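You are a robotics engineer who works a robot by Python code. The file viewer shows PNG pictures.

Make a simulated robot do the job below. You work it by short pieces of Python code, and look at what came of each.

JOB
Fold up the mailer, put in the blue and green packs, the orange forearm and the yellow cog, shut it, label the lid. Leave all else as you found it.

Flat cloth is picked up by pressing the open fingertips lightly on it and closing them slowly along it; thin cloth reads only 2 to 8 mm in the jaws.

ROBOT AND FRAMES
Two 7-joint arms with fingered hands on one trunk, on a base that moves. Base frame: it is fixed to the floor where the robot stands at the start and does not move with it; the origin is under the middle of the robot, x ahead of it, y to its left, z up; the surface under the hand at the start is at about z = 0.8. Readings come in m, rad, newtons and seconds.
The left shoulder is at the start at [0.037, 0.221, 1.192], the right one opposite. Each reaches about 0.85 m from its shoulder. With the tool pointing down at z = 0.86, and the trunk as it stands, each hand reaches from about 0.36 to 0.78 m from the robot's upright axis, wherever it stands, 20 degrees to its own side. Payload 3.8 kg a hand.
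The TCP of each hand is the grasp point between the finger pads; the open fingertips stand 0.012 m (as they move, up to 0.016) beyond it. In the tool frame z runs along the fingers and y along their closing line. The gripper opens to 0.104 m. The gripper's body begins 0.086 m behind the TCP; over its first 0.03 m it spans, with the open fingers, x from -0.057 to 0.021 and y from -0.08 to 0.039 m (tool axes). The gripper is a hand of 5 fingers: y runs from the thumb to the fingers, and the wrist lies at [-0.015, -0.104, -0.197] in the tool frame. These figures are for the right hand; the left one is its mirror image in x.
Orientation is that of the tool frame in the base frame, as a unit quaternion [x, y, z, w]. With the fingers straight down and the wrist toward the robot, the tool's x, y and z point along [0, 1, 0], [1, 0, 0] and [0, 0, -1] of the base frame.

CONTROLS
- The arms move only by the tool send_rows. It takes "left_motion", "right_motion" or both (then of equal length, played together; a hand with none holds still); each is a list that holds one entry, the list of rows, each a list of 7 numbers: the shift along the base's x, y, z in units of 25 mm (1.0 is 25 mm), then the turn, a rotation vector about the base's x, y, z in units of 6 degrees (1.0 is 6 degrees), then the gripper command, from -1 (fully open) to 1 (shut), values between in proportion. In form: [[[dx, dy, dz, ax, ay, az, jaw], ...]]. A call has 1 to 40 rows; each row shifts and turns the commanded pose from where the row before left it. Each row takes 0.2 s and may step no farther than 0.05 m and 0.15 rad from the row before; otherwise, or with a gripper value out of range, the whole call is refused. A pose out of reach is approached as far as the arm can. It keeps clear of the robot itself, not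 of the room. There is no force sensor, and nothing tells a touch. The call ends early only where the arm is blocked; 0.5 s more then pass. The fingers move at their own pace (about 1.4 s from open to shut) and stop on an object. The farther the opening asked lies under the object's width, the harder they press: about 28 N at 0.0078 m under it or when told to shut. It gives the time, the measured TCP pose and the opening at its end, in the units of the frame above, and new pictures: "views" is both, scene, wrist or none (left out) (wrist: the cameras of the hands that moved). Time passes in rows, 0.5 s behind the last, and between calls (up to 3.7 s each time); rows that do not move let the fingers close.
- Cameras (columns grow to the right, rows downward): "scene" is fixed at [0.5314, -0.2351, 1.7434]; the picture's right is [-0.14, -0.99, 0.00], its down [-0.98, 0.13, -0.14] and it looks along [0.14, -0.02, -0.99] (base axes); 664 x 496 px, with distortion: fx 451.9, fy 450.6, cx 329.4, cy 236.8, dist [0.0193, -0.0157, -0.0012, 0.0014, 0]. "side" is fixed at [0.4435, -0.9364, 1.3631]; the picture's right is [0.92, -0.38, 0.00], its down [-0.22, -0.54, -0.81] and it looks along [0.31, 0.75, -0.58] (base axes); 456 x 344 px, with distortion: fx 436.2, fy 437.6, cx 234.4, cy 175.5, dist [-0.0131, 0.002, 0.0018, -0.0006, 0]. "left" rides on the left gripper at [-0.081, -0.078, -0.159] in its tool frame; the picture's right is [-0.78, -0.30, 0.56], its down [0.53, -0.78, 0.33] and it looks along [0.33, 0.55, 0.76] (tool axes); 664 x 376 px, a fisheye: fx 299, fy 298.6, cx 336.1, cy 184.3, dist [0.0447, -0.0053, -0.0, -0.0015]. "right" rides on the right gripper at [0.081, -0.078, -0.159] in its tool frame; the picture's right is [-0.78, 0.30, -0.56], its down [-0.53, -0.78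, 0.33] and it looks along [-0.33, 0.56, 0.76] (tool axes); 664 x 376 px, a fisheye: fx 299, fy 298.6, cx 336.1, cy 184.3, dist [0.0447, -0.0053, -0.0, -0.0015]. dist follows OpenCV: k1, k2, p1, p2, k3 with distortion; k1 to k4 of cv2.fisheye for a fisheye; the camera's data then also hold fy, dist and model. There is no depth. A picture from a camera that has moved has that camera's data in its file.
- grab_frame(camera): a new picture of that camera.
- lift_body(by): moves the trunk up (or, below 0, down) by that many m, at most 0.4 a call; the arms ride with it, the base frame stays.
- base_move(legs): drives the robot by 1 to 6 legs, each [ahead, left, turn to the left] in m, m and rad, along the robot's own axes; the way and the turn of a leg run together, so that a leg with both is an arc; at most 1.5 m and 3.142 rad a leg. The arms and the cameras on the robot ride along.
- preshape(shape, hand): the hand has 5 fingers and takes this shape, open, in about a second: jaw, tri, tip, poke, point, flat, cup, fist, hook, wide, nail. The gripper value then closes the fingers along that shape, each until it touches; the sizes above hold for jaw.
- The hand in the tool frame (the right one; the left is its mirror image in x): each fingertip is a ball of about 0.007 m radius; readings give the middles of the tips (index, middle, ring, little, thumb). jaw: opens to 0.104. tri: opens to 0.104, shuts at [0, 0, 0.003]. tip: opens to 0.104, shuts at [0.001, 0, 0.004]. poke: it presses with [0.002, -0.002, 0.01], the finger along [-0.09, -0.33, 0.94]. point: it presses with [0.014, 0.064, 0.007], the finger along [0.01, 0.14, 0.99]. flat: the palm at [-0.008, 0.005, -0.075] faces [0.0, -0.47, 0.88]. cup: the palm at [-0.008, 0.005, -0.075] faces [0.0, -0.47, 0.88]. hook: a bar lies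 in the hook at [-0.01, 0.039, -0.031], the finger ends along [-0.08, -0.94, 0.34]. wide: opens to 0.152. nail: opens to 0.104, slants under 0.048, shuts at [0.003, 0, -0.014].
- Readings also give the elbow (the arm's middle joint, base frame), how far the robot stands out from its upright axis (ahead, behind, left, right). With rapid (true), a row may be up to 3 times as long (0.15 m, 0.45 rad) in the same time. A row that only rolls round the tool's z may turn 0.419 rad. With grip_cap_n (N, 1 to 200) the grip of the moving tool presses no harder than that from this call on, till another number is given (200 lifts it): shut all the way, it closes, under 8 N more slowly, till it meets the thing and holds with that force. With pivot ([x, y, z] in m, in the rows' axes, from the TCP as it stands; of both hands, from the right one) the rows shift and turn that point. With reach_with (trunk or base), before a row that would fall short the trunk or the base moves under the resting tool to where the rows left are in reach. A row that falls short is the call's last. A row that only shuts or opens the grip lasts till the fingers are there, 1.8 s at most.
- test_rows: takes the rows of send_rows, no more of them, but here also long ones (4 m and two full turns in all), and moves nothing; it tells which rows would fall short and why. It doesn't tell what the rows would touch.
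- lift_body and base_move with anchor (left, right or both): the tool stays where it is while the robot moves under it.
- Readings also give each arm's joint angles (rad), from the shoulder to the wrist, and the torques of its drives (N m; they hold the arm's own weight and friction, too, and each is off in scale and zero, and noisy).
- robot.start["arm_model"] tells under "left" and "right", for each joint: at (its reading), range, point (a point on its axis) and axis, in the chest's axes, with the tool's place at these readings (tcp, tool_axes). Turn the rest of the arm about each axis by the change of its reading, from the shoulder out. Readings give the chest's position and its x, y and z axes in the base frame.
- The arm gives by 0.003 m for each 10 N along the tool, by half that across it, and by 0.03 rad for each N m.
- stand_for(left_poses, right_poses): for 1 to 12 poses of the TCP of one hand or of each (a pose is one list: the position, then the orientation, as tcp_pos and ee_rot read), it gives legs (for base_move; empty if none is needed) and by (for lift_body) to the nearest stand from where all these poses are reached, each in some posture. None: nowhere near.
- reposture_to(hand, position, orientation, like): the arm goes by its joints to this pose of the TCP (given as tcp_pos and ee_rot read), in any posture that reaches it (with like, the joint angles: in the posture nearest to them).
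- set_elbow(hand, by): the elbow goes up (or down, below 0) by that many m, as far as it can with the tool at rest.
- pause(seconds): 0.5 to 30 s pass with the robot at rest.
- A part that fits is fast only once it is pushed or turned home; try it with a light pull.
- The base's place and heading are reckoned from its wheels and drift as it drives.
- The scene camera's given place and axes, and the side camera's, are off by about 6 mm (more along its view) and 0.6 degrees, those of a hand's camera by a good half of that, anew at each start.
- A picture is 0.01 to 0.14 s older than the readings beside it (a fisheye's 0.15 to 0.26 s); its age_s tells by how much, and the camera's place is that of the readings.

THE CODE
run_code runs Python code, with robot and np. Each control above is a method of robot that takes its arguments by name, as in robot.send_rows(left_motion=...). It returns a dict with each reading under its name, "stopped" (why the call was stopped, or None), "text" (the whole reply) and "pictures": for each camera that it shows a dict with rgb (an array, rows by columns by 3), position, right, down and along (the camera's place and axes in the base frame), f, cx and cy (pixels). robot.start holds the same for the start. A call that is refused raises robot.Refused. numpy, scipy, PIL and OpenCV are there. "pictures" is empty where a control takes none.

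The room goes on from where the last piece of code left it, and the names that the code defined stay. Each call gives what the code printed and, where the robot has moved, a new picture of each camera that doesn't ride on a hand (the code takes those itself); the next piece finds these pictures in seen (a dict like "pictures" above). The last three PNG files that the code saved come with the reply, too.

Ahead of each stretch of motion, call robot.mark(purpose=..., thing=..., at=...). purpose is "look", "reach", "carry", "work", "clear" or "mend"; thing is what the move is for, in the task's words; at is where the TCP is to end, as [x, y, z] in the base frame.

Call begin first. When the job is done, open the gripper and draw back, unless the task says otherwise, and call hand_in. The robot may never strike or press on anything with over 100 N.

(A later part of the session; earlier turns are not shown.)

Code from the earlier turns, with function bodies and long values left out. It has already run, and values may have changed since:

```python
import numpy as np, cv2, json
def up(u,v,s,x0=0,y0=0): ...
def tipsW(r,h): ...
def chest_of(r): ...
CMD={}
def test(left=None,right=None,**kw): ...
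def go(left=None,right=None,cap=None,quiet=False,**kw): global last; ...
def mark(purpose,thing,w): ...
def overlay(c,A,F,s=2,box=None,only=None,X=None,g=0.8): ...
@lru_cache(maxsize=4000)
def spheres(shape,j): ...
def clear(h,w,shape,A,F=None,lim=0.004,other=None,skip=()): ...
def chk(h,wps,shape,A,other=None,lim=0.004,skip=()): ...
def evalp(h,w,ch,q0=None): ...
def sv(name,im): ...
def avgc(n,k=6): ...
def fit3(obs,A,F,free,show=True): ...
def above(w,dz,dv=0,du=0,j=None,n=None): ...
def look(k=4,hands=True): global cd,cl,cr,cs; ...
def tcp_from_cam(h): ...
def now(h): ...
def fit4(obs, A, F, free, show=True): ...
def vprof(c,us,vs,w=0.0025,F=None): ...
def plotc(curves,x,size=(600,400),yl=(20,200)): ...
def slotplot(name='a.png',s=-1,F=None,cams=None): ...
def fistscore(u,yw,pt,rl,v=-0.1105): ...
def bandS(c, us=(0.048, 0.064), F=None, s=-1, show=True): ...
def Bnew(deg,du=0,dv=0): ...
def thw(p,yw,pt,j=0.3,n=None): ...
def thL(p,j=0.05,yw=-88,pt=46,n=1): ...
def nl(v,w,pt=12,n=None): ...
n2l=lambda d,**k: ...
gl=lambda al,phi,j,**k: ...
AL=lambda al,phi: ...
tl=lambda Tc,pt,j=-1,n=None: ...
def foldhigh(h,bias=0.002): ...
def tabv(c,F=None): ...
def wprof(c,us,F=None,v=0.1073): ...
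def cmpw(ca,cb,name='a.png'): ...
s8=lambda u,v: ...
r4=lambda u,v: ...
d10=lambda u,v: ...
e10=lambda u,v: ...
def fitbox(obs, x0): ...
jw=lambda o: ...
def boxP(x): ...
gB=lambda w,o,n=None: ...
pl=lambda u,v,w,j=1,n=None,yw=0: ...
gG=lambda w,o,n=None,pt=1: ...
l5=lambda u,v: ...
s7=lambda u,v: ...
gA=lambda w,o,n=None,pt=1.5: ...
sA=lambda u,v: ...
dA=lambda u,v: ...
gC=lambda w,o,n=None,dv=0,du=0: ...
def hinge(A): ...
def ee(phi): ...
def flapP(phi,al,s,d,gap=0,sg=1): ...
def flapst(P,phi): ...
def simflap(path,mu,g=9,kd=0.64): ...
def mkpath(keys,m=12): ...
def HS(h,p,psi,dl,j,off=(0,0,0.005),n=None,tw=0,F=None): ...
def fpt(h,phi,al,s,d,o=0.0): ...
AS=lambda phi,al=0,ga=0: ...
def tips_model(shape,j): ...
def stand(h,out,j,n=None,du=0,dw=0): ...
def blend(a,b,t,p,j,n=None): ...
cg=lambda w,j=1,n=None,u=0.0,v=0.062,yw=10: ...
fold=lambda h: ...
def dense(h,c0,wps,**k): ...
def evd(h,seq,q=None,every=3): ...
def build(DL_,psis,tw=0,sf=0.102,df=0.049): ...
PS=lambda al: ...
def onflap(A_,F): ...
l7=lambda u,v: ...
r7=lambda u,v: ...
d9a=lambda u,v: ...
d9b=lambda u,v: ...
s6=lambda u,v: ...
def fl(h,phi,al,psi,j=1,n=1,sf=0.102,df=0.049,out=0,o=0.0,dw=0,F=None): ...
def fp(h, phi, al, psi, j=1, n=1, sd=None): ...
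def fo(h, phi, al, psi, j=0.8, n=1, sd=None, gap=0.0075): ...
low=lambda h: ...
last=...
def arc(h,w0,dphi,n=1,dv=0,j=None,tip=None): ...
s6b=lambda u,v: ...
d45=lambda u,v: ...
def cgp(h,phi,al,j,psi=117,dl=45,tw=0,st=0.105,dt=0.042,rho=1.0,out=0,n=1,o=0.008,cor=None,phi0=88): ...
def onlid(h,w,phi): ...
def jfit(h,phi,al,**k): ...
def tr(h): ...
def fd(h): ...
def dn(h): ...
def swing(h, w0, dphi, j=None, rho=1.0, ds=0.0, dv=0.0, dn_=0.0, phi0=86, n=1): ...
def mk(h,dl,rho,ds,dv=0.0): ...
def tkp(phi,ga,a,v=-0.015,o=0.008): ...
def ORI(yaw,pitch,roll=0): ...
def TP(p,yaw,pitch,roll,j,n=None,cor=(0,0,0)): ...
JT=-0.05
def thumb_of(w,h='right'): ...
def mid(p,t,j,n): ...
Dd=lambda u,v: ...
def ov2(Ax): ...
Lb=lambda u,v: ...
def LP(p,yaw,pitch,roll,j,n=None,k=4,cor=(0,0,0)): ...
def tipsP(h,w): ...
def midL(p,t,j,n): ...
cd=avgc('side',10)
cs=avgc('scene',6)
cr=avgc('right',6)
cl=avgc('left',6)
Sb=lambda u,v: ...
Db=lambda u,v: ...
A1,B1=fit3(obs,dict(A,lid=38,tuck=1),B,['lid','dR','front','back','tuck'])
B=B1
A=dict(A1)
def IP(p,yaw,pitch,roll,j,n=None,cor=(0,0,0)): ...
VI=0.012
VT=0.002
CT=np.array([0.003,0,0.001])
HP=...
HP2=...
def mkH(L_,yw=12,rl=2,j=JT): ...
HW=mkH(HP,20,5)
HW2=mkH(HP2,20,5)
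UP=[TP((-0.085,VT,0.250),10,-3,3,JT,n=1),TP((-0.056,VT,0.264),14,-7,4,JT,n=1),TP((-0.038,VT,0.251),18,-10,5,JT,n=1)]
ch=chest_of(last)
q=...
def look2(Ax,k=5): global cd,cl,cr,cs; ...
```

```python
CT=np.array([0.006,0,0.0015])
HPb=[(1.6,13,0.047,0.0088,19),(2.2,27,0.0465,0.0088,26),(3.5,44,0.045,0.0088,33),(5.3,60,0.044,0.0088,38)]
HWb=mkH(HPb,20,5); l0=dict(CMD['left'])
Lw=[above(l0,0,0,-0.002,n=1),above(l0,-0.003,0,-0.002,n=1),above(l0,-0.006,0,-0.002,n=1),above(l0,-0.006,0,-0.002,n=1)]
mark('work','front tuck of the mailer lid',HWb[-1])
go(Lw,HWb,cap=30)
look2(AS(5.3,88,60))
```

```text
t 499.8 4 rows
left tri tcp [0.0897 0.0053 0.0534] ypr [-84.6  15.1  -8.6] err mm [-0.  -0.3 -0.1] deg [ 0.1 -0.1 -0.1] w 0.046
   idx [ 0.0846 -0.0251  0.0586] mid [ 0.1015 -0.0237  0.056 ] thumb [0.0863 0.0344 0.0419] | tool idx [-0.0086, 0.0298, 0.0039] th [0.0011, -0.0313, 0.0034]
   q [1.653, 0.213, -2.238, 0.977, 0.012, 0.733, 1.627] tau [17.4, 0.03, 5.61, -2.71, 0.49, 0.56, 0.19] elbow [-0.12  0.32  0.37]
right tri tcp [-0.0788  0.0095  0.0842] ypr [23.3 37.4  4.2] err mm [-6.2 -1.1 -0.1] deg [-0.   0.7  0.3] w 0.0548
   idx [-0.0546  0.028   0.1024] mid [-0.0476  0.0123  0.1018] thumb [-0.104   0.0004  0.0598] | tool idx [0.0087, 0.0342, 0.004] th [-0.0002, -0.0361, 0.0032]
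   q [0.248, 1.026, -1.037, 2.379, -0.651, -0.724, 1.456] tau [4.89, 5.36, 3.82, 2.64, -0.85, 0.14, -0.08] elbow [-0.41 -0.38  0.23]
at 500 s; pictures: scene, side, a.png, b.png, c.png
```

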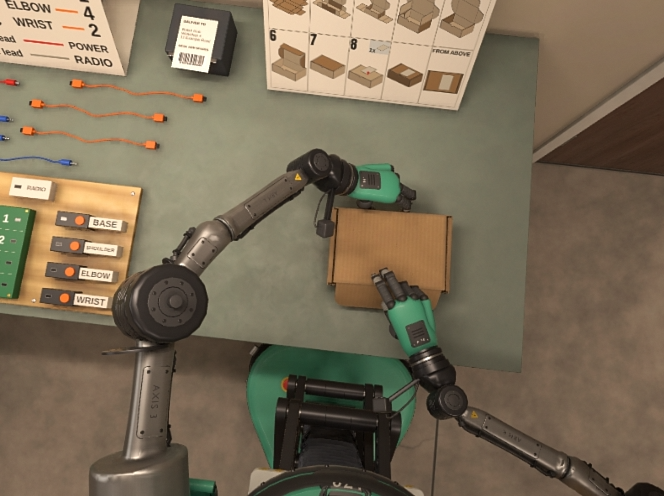

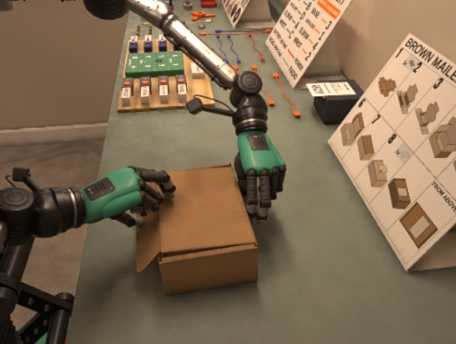

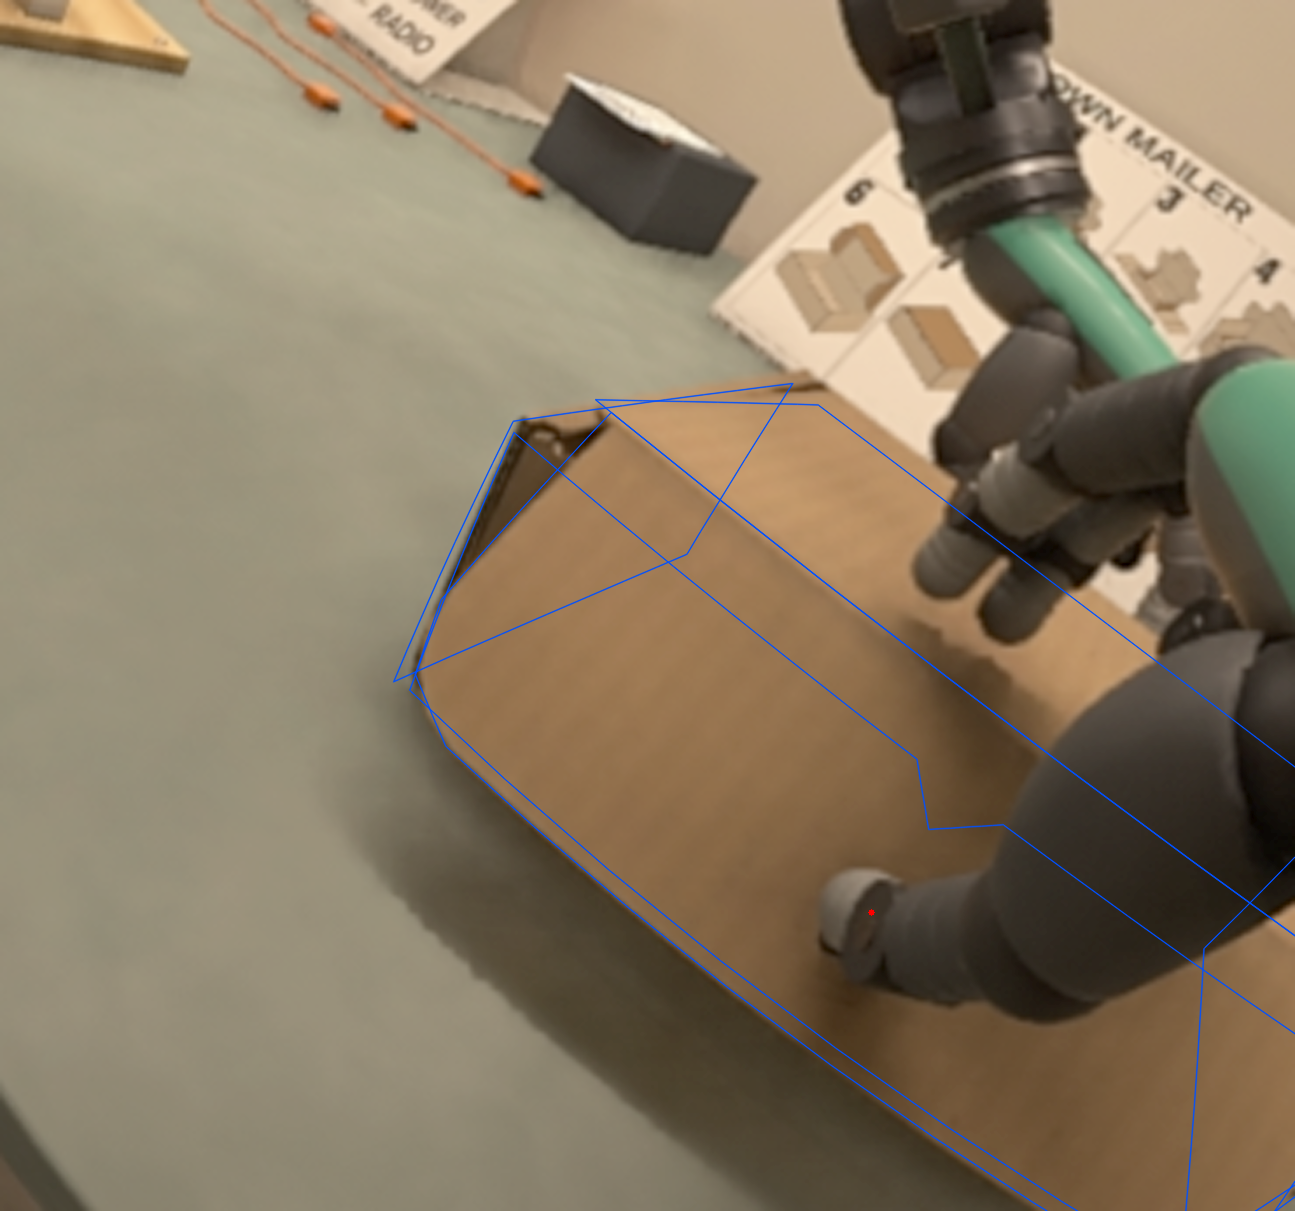

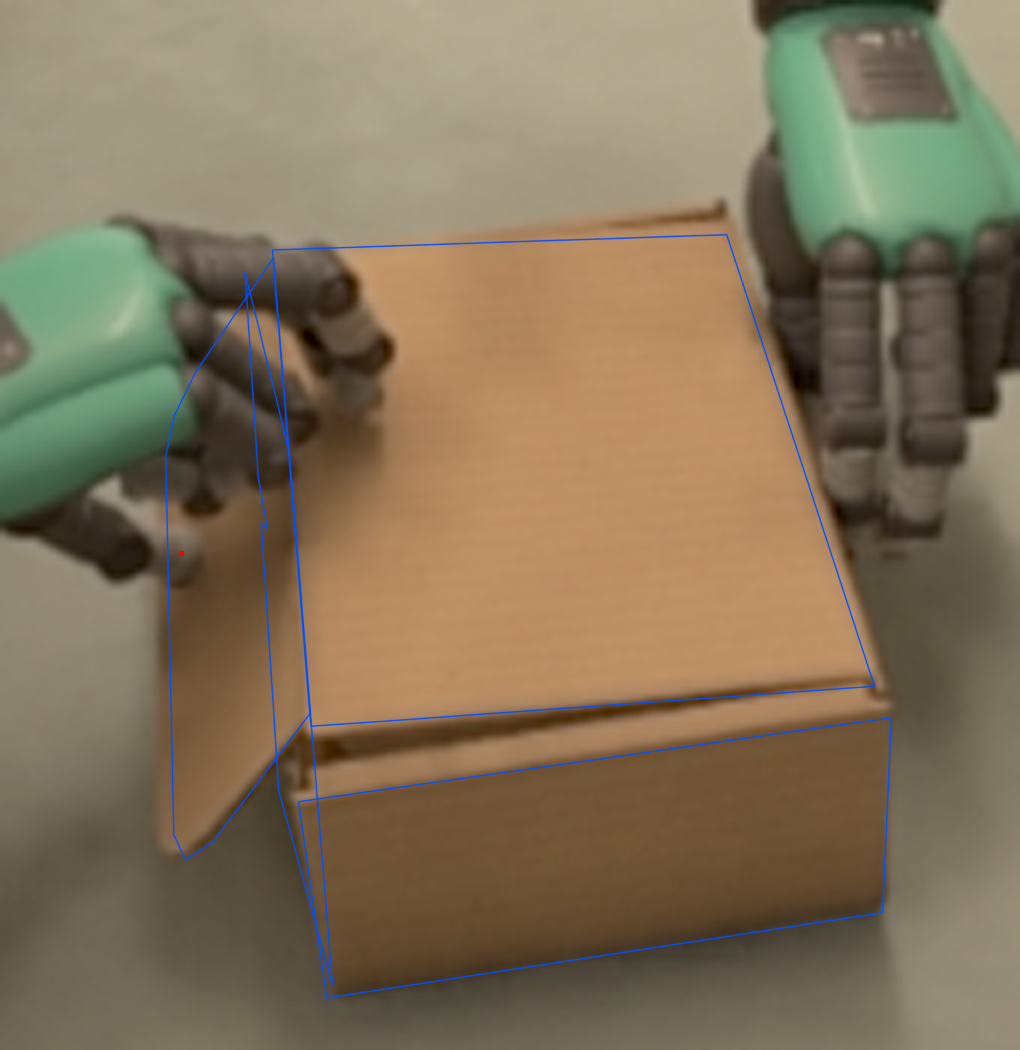

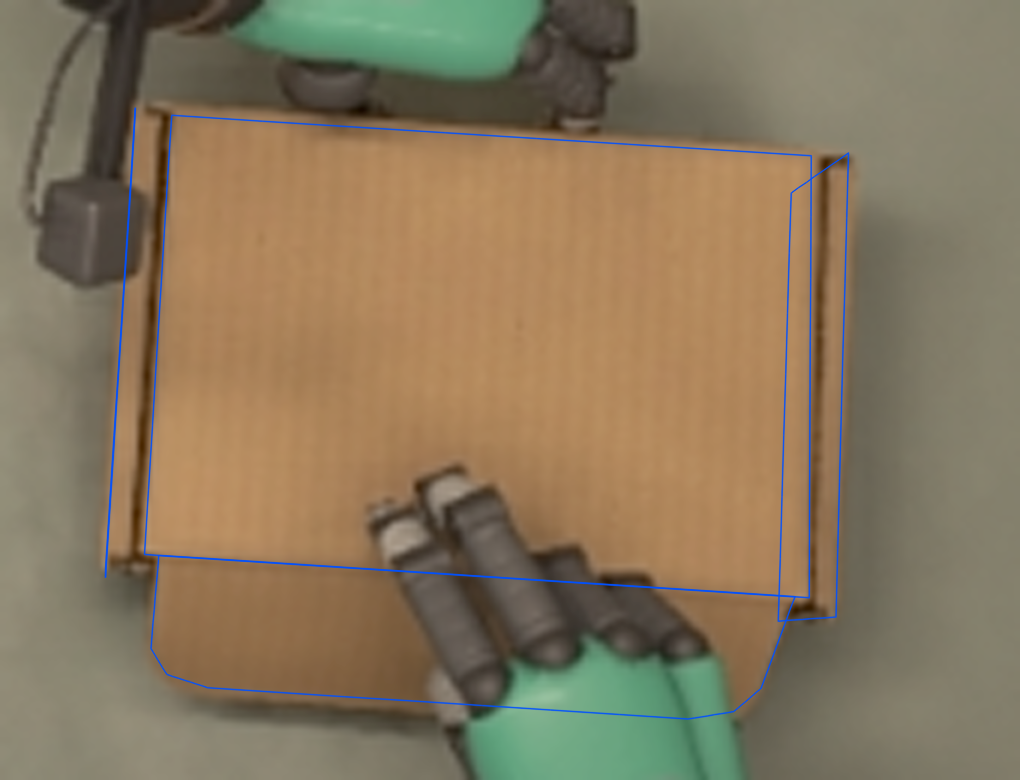

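```python
CT=np.array([0.005,0,0.001])
HP2=[(12,69,0.044,0.0088,37),(20,80,0.044,0.0088,34),(28,88,0.044,0.0088,30),(34,94,0.044,0.0088,26),(35,101,0.044,0.0088,25)]
HW2=mkH(HP2,20,5)
mark('work','front tuck of the mailer lid',HW2[-1])
go(None,HW2,cap=30)
look2(AS(35,88,101))
```

```text
t 501.3 5 rows
right tri tcp [-0.039   0.0119  0.1393] ypr [22.2 24.9  4.8] err mm [-2.2 -0.4 -2. ] deg [0.2 0.2 0.1] w 0.0537
   idx [-0.0117  0.0314  0.1508] mid [-0.0048  0.0157  0.15  ] thumb [-0.0674  0.0019  0.1213] | tool idx [0.0087, 0.0342, 0.004] th [0.0, -0.0348, 0.0037]
   q [0.658, 0.99, -1.038, 2.417, 0.131, -0.953, 1.086] tau [7.25, 5.27, 4.94, 3.05, -0.69, 0.53, -0.03] elbow [-0.34 -0.37  0.25]
at 501 s; pictures: scene, side, a.png, b.png, c.png
```

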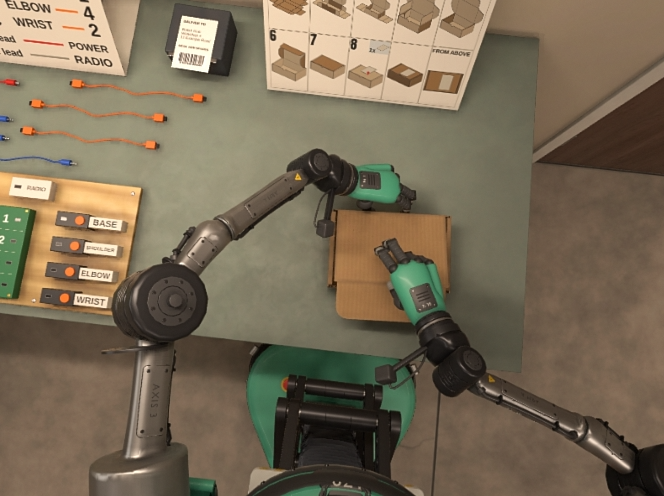

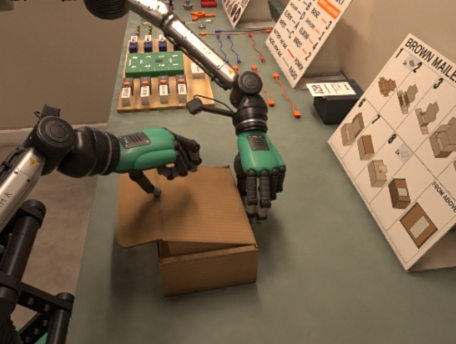

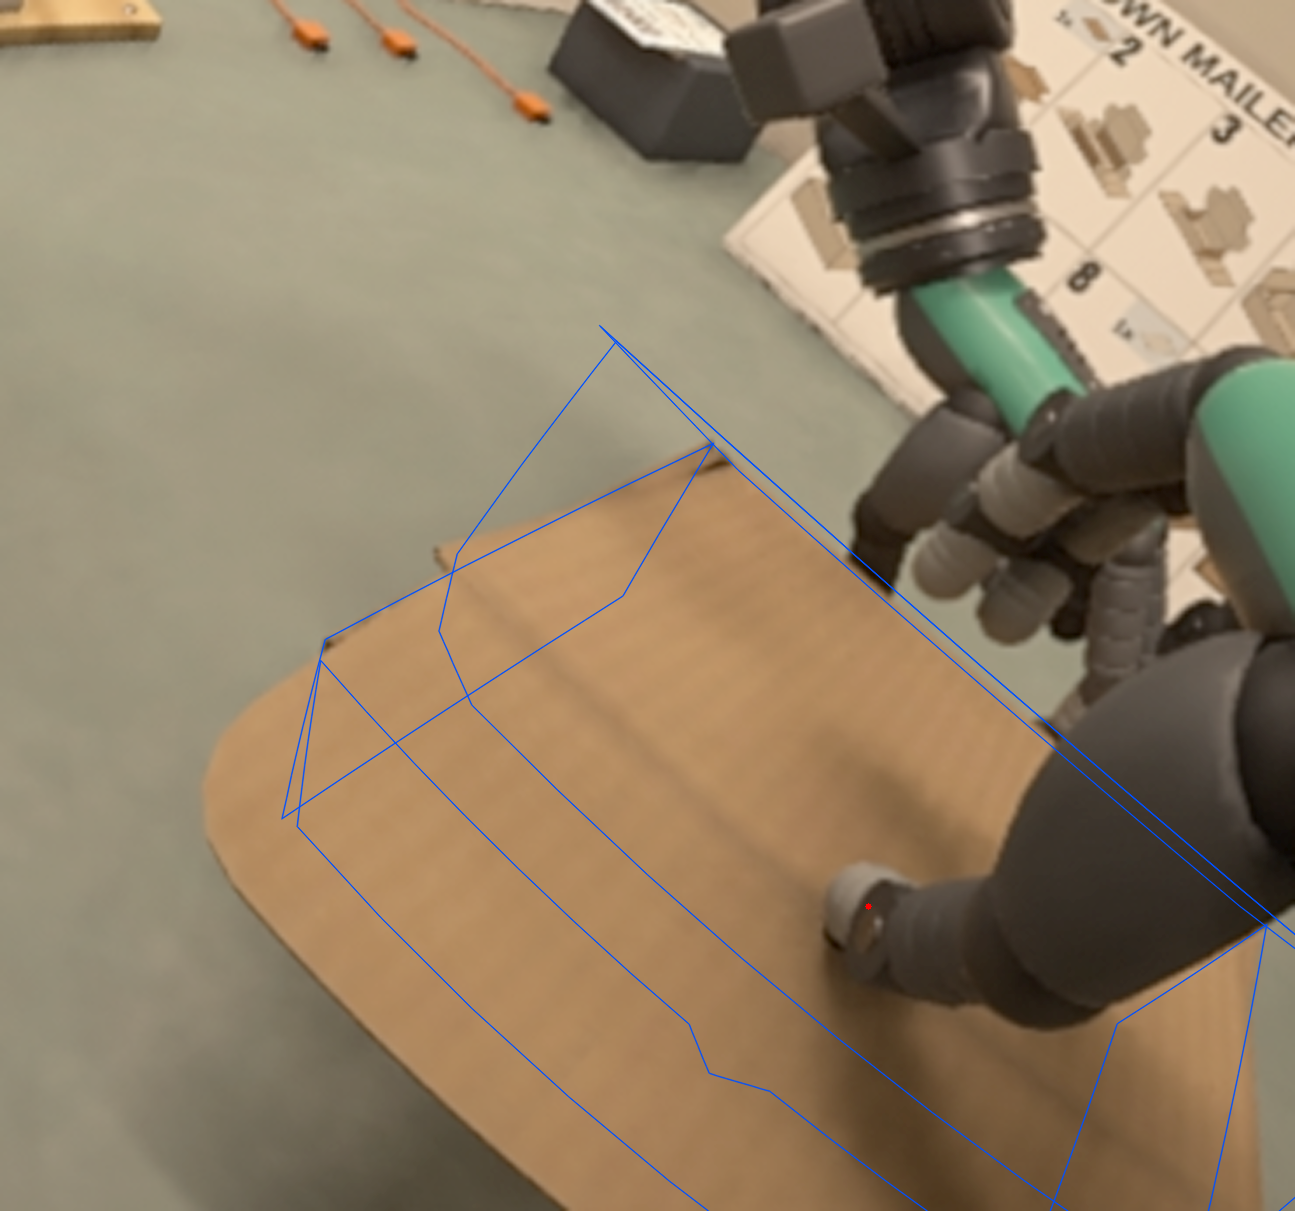

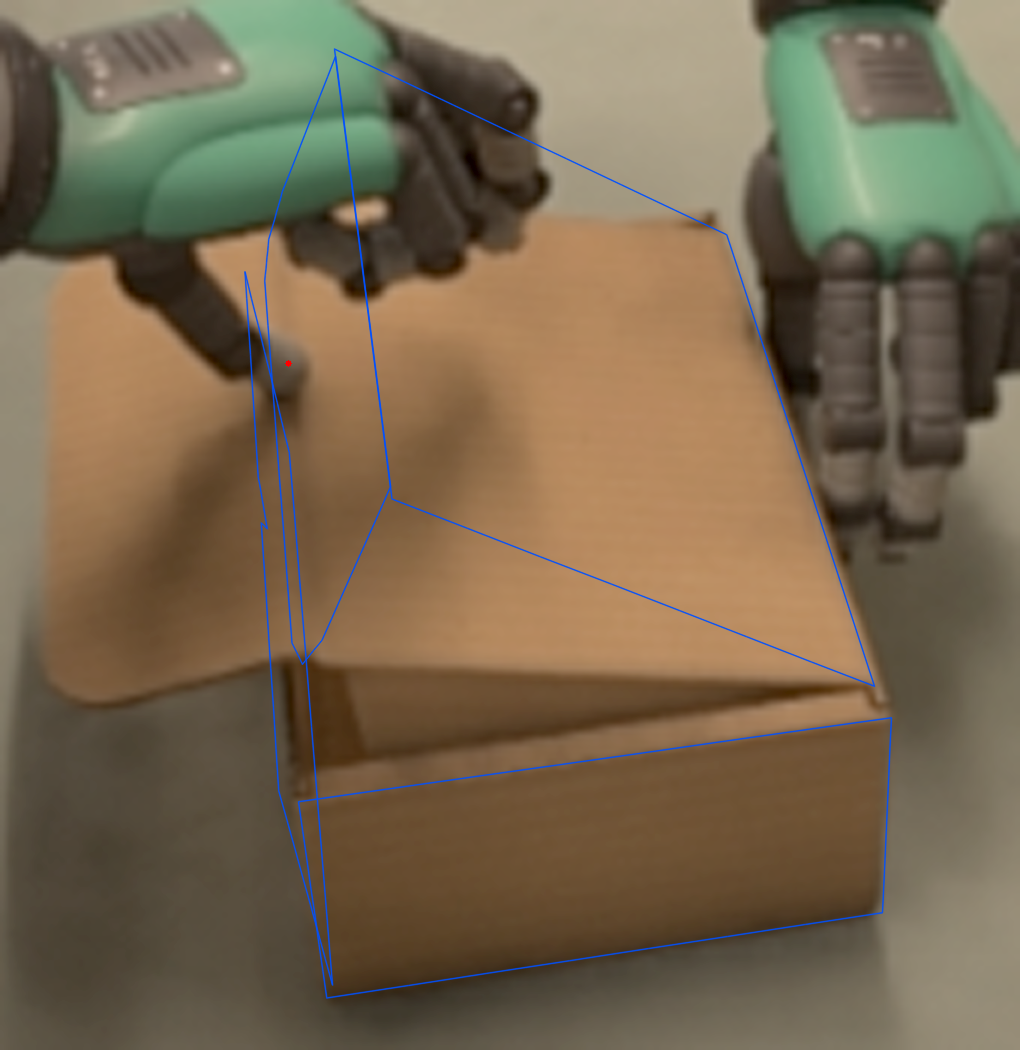

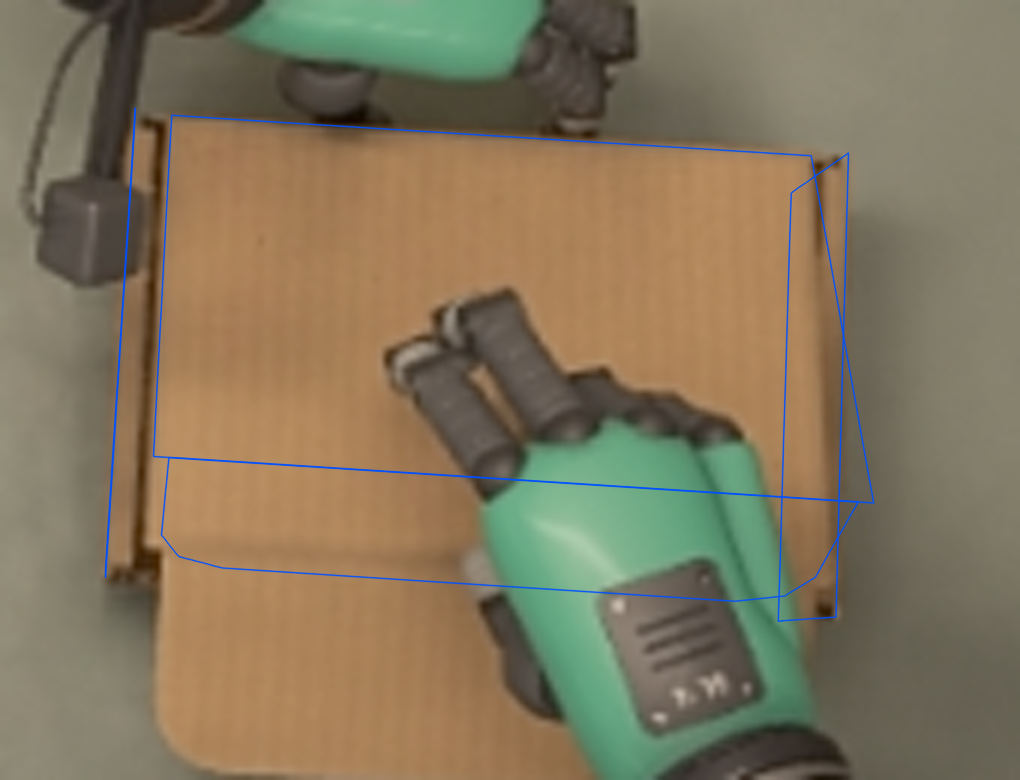

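```python
Db=lambda u,v:up(u,v,6,110,130); Rb=lambda u,v:up(u,v,3.5,60,30)
obs=[(cs,'lid',(0.293,0.1045),Sb(143,546)),(cs,'tuck',(0.363,0.07),Sb(262,776)),
(cs,'oL',(-0.0755,0.191),Sb(103,572)),(cs,'oL',(0.0755,0.191),Sb(134,118)),(cs,'oR',(0.0755,-0.191),Sb(851,162)),(cs,'lid',(0.148,0.1045),Sb(167,114)),(cs,'oR',(-0.0755,-0.191),Sb(836,618)),
(cd,'oR',(0.0755,-0.191),Db(890,718)),(cd,'oR',(0.0755,-0.1165),Db(880,915)),(cd,'oR',(-0.0755,-0.191),Db(303,799)),(cd,'oR',(-0.0755,-0.1165),Db(330,997)),(cd,'lid',(0.293,-0.1045),Db(312,664)),(cd,'tuck',(0.357,-0.094),Db(66,697)),
(cr,'lid',(0.293,0.1045),Rb(436,552)),(cr,'tuck',(0.357,0.094),Rb(203,800)),(cr,'oL',(0.0755,0.191),Rb(712,442))]
A1,B1=fit3(obs,dict(A,lid=76,tuck=22),B,['lid','back','tuck'])
print(B.b(np.r_[B1.cen,0.799]), 'phi',180-A1['back']-A1['lid'],hinge(A1))
T=B1.b(tipsW(last,'right')); e1,e2=ee(180-A1['back']-A1['lid']); q=T[:,[0,2]]-hinge(A1); print(np.c_[q@e1,T[:,1],q@e2][[0,1,4]].round(4).tolist())
for j in (-0.05,-0.6,-1.0):
    nm,X,r=spheres('tri',j); print(j,[(n_,np.round(x*1000).astype(int).tolist()) for n_,x,rr in zip(nm,X,r) if n_ in('thT','idxT')])
```

```text
cen [ 0.6101 -0.3648] yaw -10.89 {'lid': 76.9, 'back': 88.7, 'tuck': 26.4} res [ 1.4 -1.1 -1.9 -1.1  1.2  0.6  0.4 -0.8 -0.2 -1.6  1.   0.3  0.9 -0.2  0.2  0.1  0.4 -0.2 -0.7  1.3 -0.5  1.   2.  -0.4  0.7  1.7  0.9 -0.1 -3.2 -0.6 -0.3
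  1. ]
[-0.0009 -0.0012  0.    ] phi 14.416687330247456 [0.0754 0.0755]
[[0.1019, 0.0327, -0.0515], [0.0952, 0.0169, -0.0524], [0.1488, 0.0036, -0.0091]]
-0.05 [('idxT', [9, 37, -7]), ('idxT', [9, 36, -1]), ('idxT', [8, 34, 6]), ('thT', [1, -44, -18]), ('thT', [1, -41, -11]), ('thT', [0, -38, -4]), ('thT', [0, -36, 3])]
-0.6 [('idxT', [9, 45, -7]), ('idxT', [9, 46, -1]), ('idxT', [8, 48, 6]), ('thT', [1, -50, -19]), ('thT', [1, -50, -12]), ('thT', [0, -50, -4]), ('thT', [0, -50, 3])]
-1.0 [('idxT', [9, 54, -7]), ('idxT', [9, 56, -1]), ('idxT', [8, 58, 6]), ('thT', [1, -54, -21]), ('thT', [1, -56, -13]), ('thT', [0, -58, -5]), ('thT', [0, -60, 3])]
at 501 s; pictures: none, as the robot has not moved
```

```python
B=B1; A=dict(A1); HG=hinge(A); VT=0.003
def mkJ(L_,yw=16,rl=2,ct=None): return [TP(tkp(ph,g,a,VT,o),yw,pt,rl,j,n=1,cor=CT if ct is None else ct) for ph,g,a,o,pt,j in L_]
S1=[(15,26,0.014,0.0095,20,-0.3),(15.5,26,0.028,0.0095,15,-0.6),(16,26,0.042,0.0095,11,-0.85),(16,26,0.052,0.0095,9,-1)]
S2=[(10,30,0.052,0.0088,11,-1),(5,40,0.051,0.0088,16,-1),(4.5,52,0.050,0.0088,21,-1),(5.5,63,0.049,0.0088,24,-1),(7.5,73,0.048,0.0088,26,-1),(10.5,81,0.047,0.0088,27,-1)]
S3=[(14,86,0.047,0.0088,27,-1),(20,89,0.047,0.0088,24,-1),(27,92,0.047,0.0088,19,-1),(33,96,0.046,0.0088,14,-1),(34,103,0.045,0.0088,13,-1),(27,103,0.045,0.0088,19,-1),(21,102,0.045,0.0088,25,-1)]
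CT=np.array([0.003,0,0.0015]); ch=chest_of(last); q=None
for (ph,g,a,o,pt,j),w in zip(S1+S2+S3,mkJ(S1+S2+S3)):
    e=evalp('right',w,ch,q); q=e[3]; c=[x for x in clear('right',w,'tri',AS(ph,88,g),other=(CMD['left'],'tri'),lim=0.005) if 'tuck:thT' not in x]
    print(ph,g,f'e{e[0]*1000:.0f} m{e[1]:.2f} j{e[2]}',tipsP('right',w)[4].round(3),onlid('right',w,ph).round(3).tolist(),c)
test(None,mkJ(S1+S2+S3))
```

```text
15 26 e0 m0.09 j3 [-0.077  0.003  0.121] [[0.096, 0.033, 0.049], [0.091, 0.017, 0.05]] []
15.5 26 e0 m0.11 j3 [-0.091  0.003  0.12 ] [[0.093, 0.037, 0.045], [0.088, 0.021, 0.046]] []
16 26 e0 m0.13 j3 [-0.104  0.003  0.119] [[0.091, 0.041, 0.039], [0.087, 0.025, 0.04]] []
16 26 e0 m0.13 j3 [-0.114  0.003  0.117] [[0.092, 0.044, 0.035], [0.087, 0.028, 0.035]] []
10 30 e0 m0.13 j3 [-0.116  0.003  0.093] [[0.087, 0.043, 0.023], [0.083, 0.027, 0.024]] []
5 40 e0 m0.15 j3 [-0.113  0.003  0.068] [[0.082, 0.043, 0.016], [0.078, 0.027, 0.016]] []
4.5 52 e0 m0.15 j3 [-0.106  0.003  0.057] [[0.079, 0.042, 0.017], [0.074, 0.026, 0.017]] []
5.5 63 e0 m0.17 j3 [-0.1    0.003  0.054] [[0.075, 0.041, 0.018], [0.07, 0.025, 0.018]] []
7.5 73 e0 m0.17 j3 [-0.093  0.003  0.056] [[0.071, 0.041, 0.022], [0.067, 0.025, 0.022]] []
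10.5 81 e0 m0.17 j3 [-0.088  0.003  0.062] [[0.07, 0.041, 0.027], [0.065, 0.025, 0.027]] ['front:thT -0']
14 86 e0 m0.16 j3 [-0.085  0.003  0.07 ] [[0.07, 0.041, 0.031], [0.065, 0.025, 0.031]] ['front:thT -3']
20 89 e0 m0.15 j3 [-0.083  0.003  0.086] [[0.072, 0.041, 0.034], [0.067, 0.025, 0.036]] ['front:thT 3']
27 92 e0 m0.17 j3 [-0.079  0.003  0.104] [[0.073, 0.042, 0.036], [0.068, 0.026, 0.038]] []
33 96 e0 m0.22 j3 [-0.072  0.003  0.119] [[0.071, 0.043, 0.038], [0.067, 0.027, 0.04]] []
34 103 e0 m0.25 j3 [-0.066  0.003  0.119] [[0.065, 0.043, 0.039], [0.061, 0.027, 0.041]] []
27 103 e0 m0.20 j3 [-0.07   0.003  0.101] [[0.064, 0.042, 0.038], [0.059, 0.026, 0.04]] []
21 102 e0 m0.18 j3 [-0.073  0.003  0.086] [[0.065, 0.041, 0.038], [0.06, 0.025, 0.04]] ['front:thT 5']
17 rows: every row is in reach
right fingertips at the last pose, as now bent (base frame): [[0.622, -0.331, 0.923], [0.624, -0.348, 0.922], [0.564, -0.373, 0.958], [0.562, -0.384, 0.963], [0.561, -0.346, 0.894]]
at 501 s; pictures: scene, side
```

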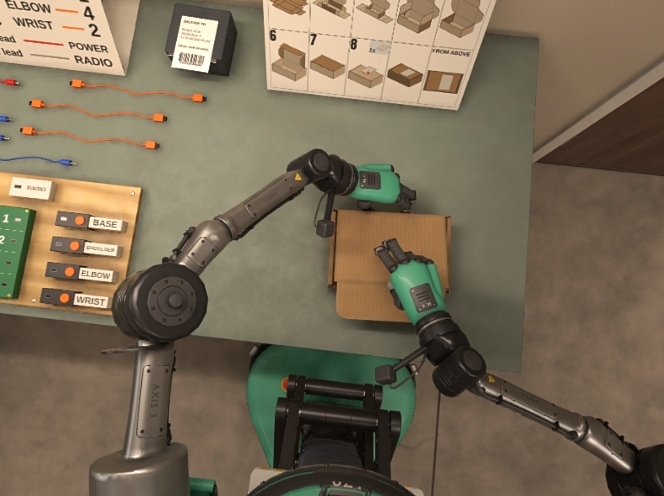

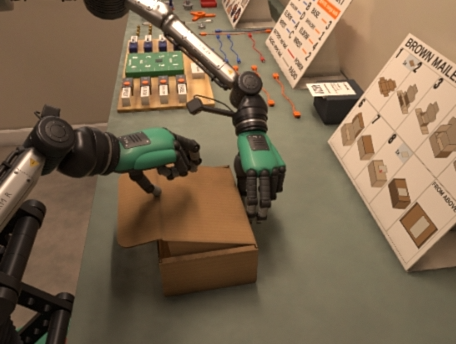

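```python
Wa=mkJ(S1,ct=np.array([0.002,0,0.002]))+mkJ(S2[:2],ct=np.array([0.004,0,0.0015]))+mkJ(S2[2:],ct=np.array([0.005,0,0.001]))
mark('mend','front tuck of the mailer lid',Wa[-1])
go(None,Wa,cap=30)
look2(AS(10.5,88,81))
```

```text
t 503.8 10 rows
right tri tcp [-0.0411  0.0183  0.0893] ypr [17.3 26.4  2.4] err mm [-5.3  1.  -2.9] deg [0.4 0.7 0.4] w 0.104
   idx [0.0076 0.0417 0.1124] mid [0.014  0.0261 0.1119] thumb [-0.0977  0.0036  0.0602] | tool idx [0.0089, 0.058, 0.0034] th [0.0016, -0.0653, 0.0001]
   q [0.555, 0.902, -1.133, 2.337, -0.176, -0.993, 1.196] tau [8.55, 5.02, 6.17, 2.75, -1.77, 0.39, -0.08] elbow [-0.35 -0.35  0.22]
at 504 s; pictures: scene, side, a.png, b.png, c.png
```

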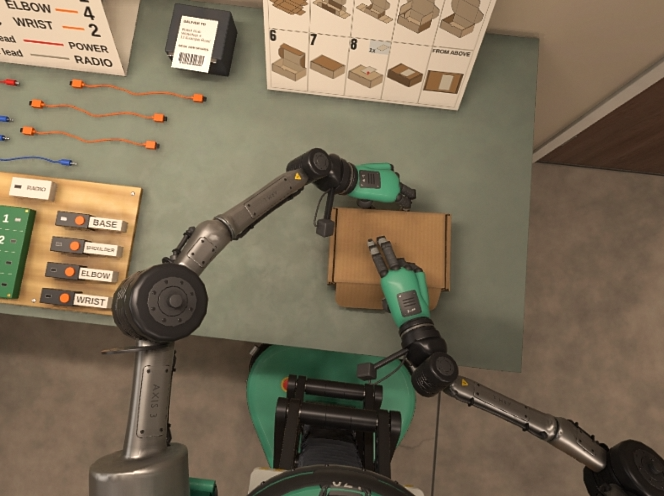

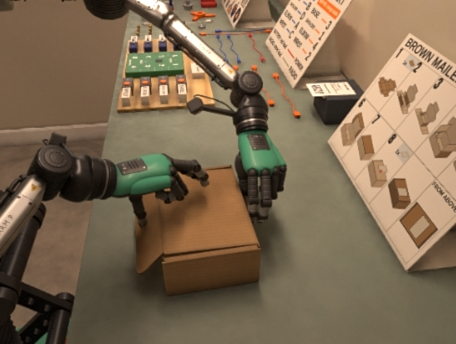

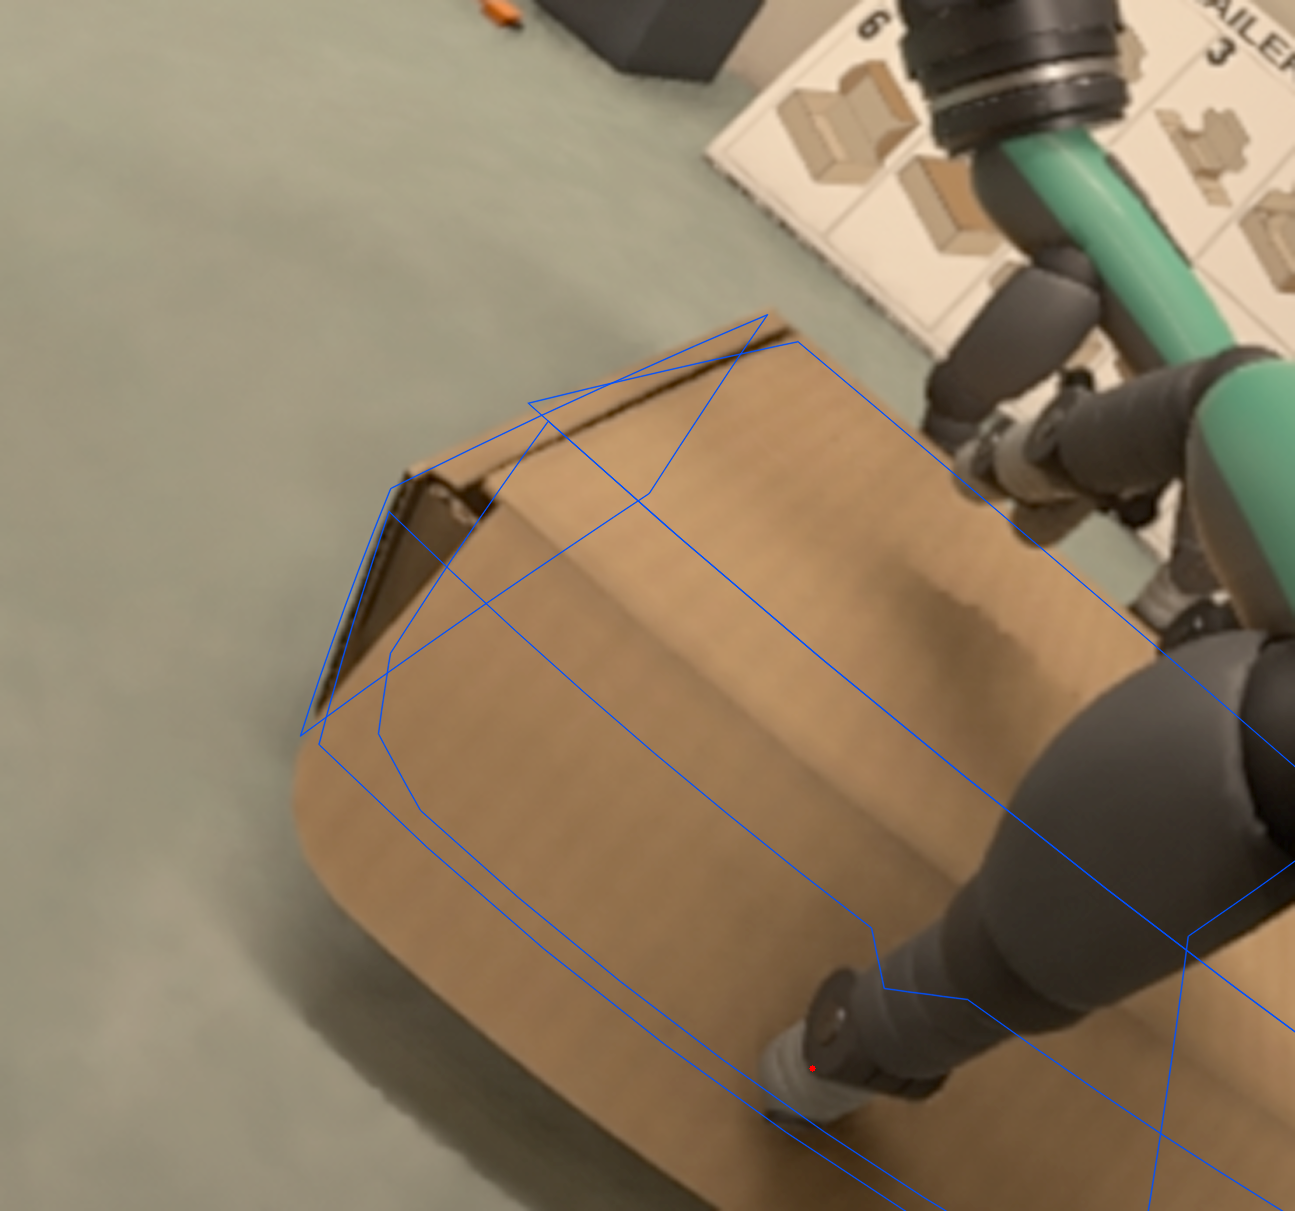

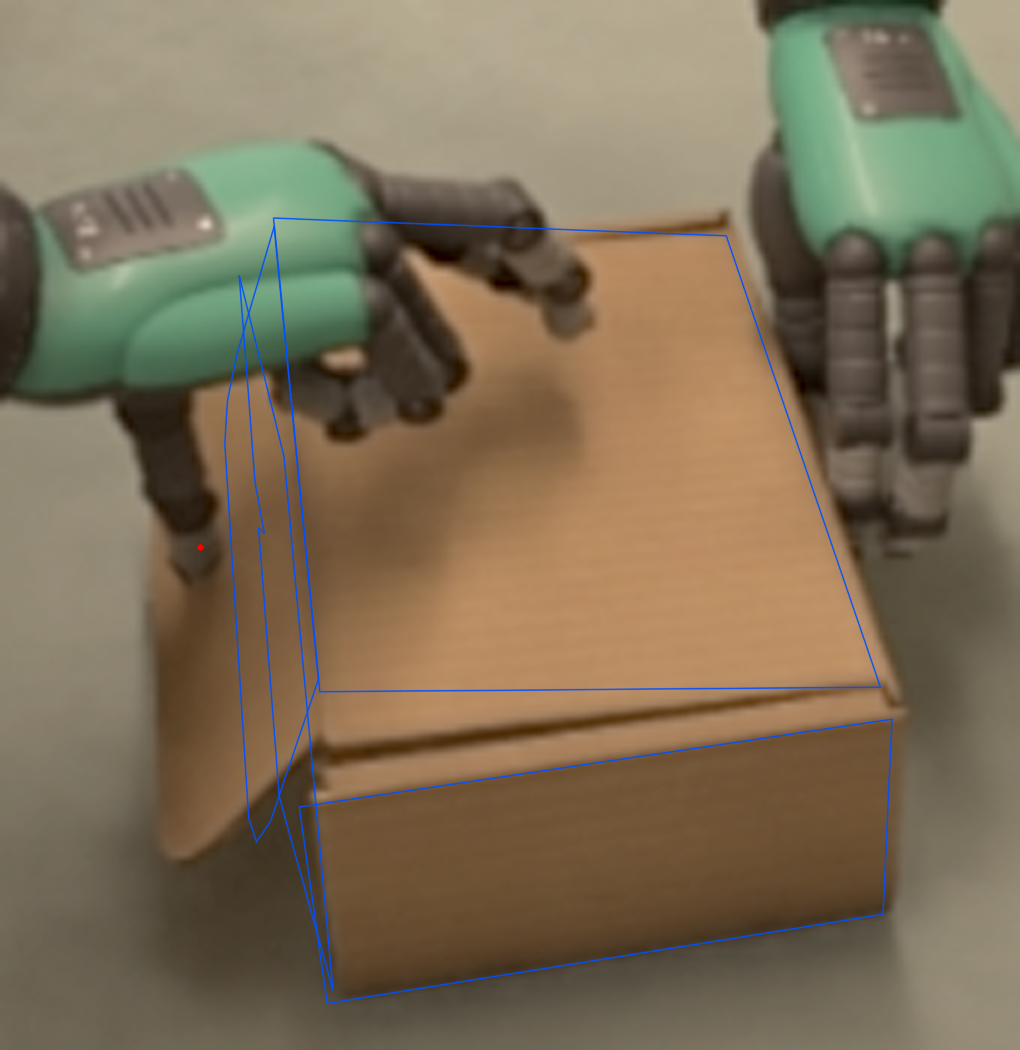

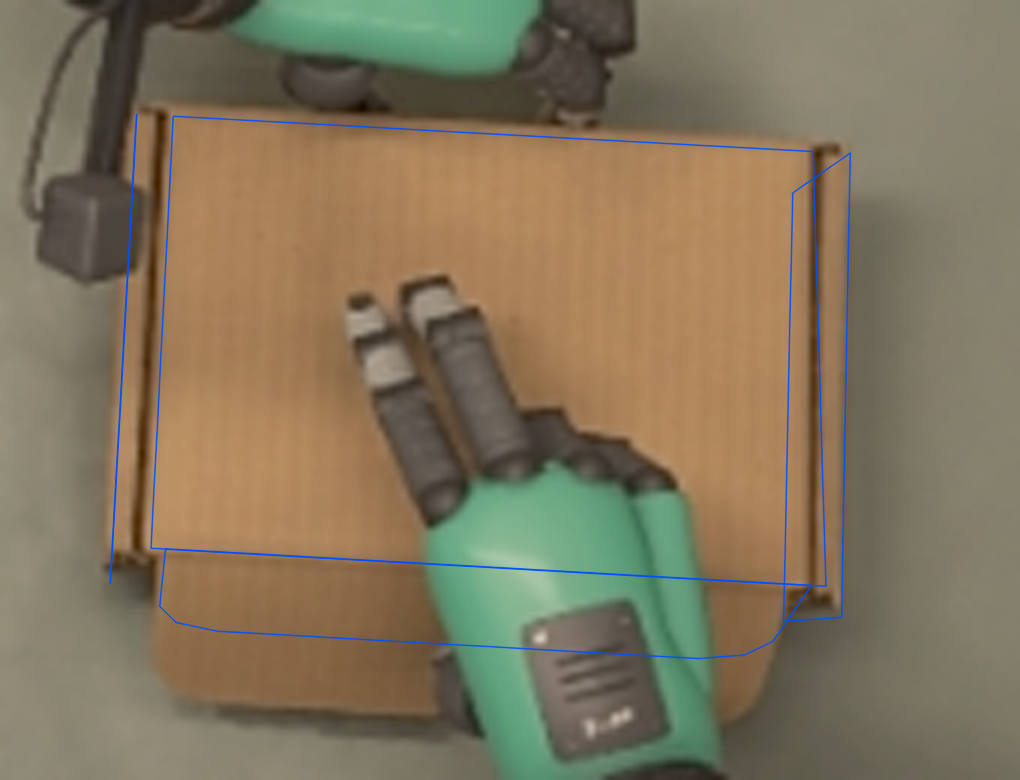

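```python
r0=dict(CMD['right']); print(last['left_joint torques'],B.b(tipsW(last,'left'))[[0,4]])
Wb=[above(r0,0.0,0,0.006,n=1),above(r0,0.001,0,0.012,n=1)]
mark('work','front tuck of the mailer lid',Wb[-1])
go(None,Wb,cap=30)
print(last['left_joint torques'],B.b(tipsW(last,'left'))[[0,4]])
look2(AS(7.5,88,73))
```

```text
[16.32, -0.64, 5.41, -1.89, 0.48, 1.07, 0.2] [[ 0.0861 -0.0245  0.0599]
 [ 0.088   0.0355  0.0437]]
t 504.7 2 rows
right tri tcp [-0.0314  0.0184  0.0902] ypr [17.2 26.   2.7] err mm [-7.6  1.1 -3. ] deg [0.6 1.2 0.3] w 0.104
   idx [0.0175 0.0417 0.113 ] mid [0.0239 0.0261 0.1124] thumb [-0.0881  0.0035  0.0619] | tool idx [0.0089, 0.058, 0.0034] th [0.0012, -0.0651, -0.0002]
   q [0.578, 0.885, -1.124, 2.313, -0.14, -0.99, 1.176] tau [10.47, 4.37, 8.11, 1.96, -2.71, 0.46, -0.16] elbow [-0.34 -0.35  0.22]
[15.05, -2.34, 5.12, 0.23, 0.56, 2.29, 0.38] [[ 0.0881 -0.0236  0.0587]
 [ 0.09    0.0364  0.0425]]
at 506 s; pictures: scene, side, a.png, b.png, c.png
```

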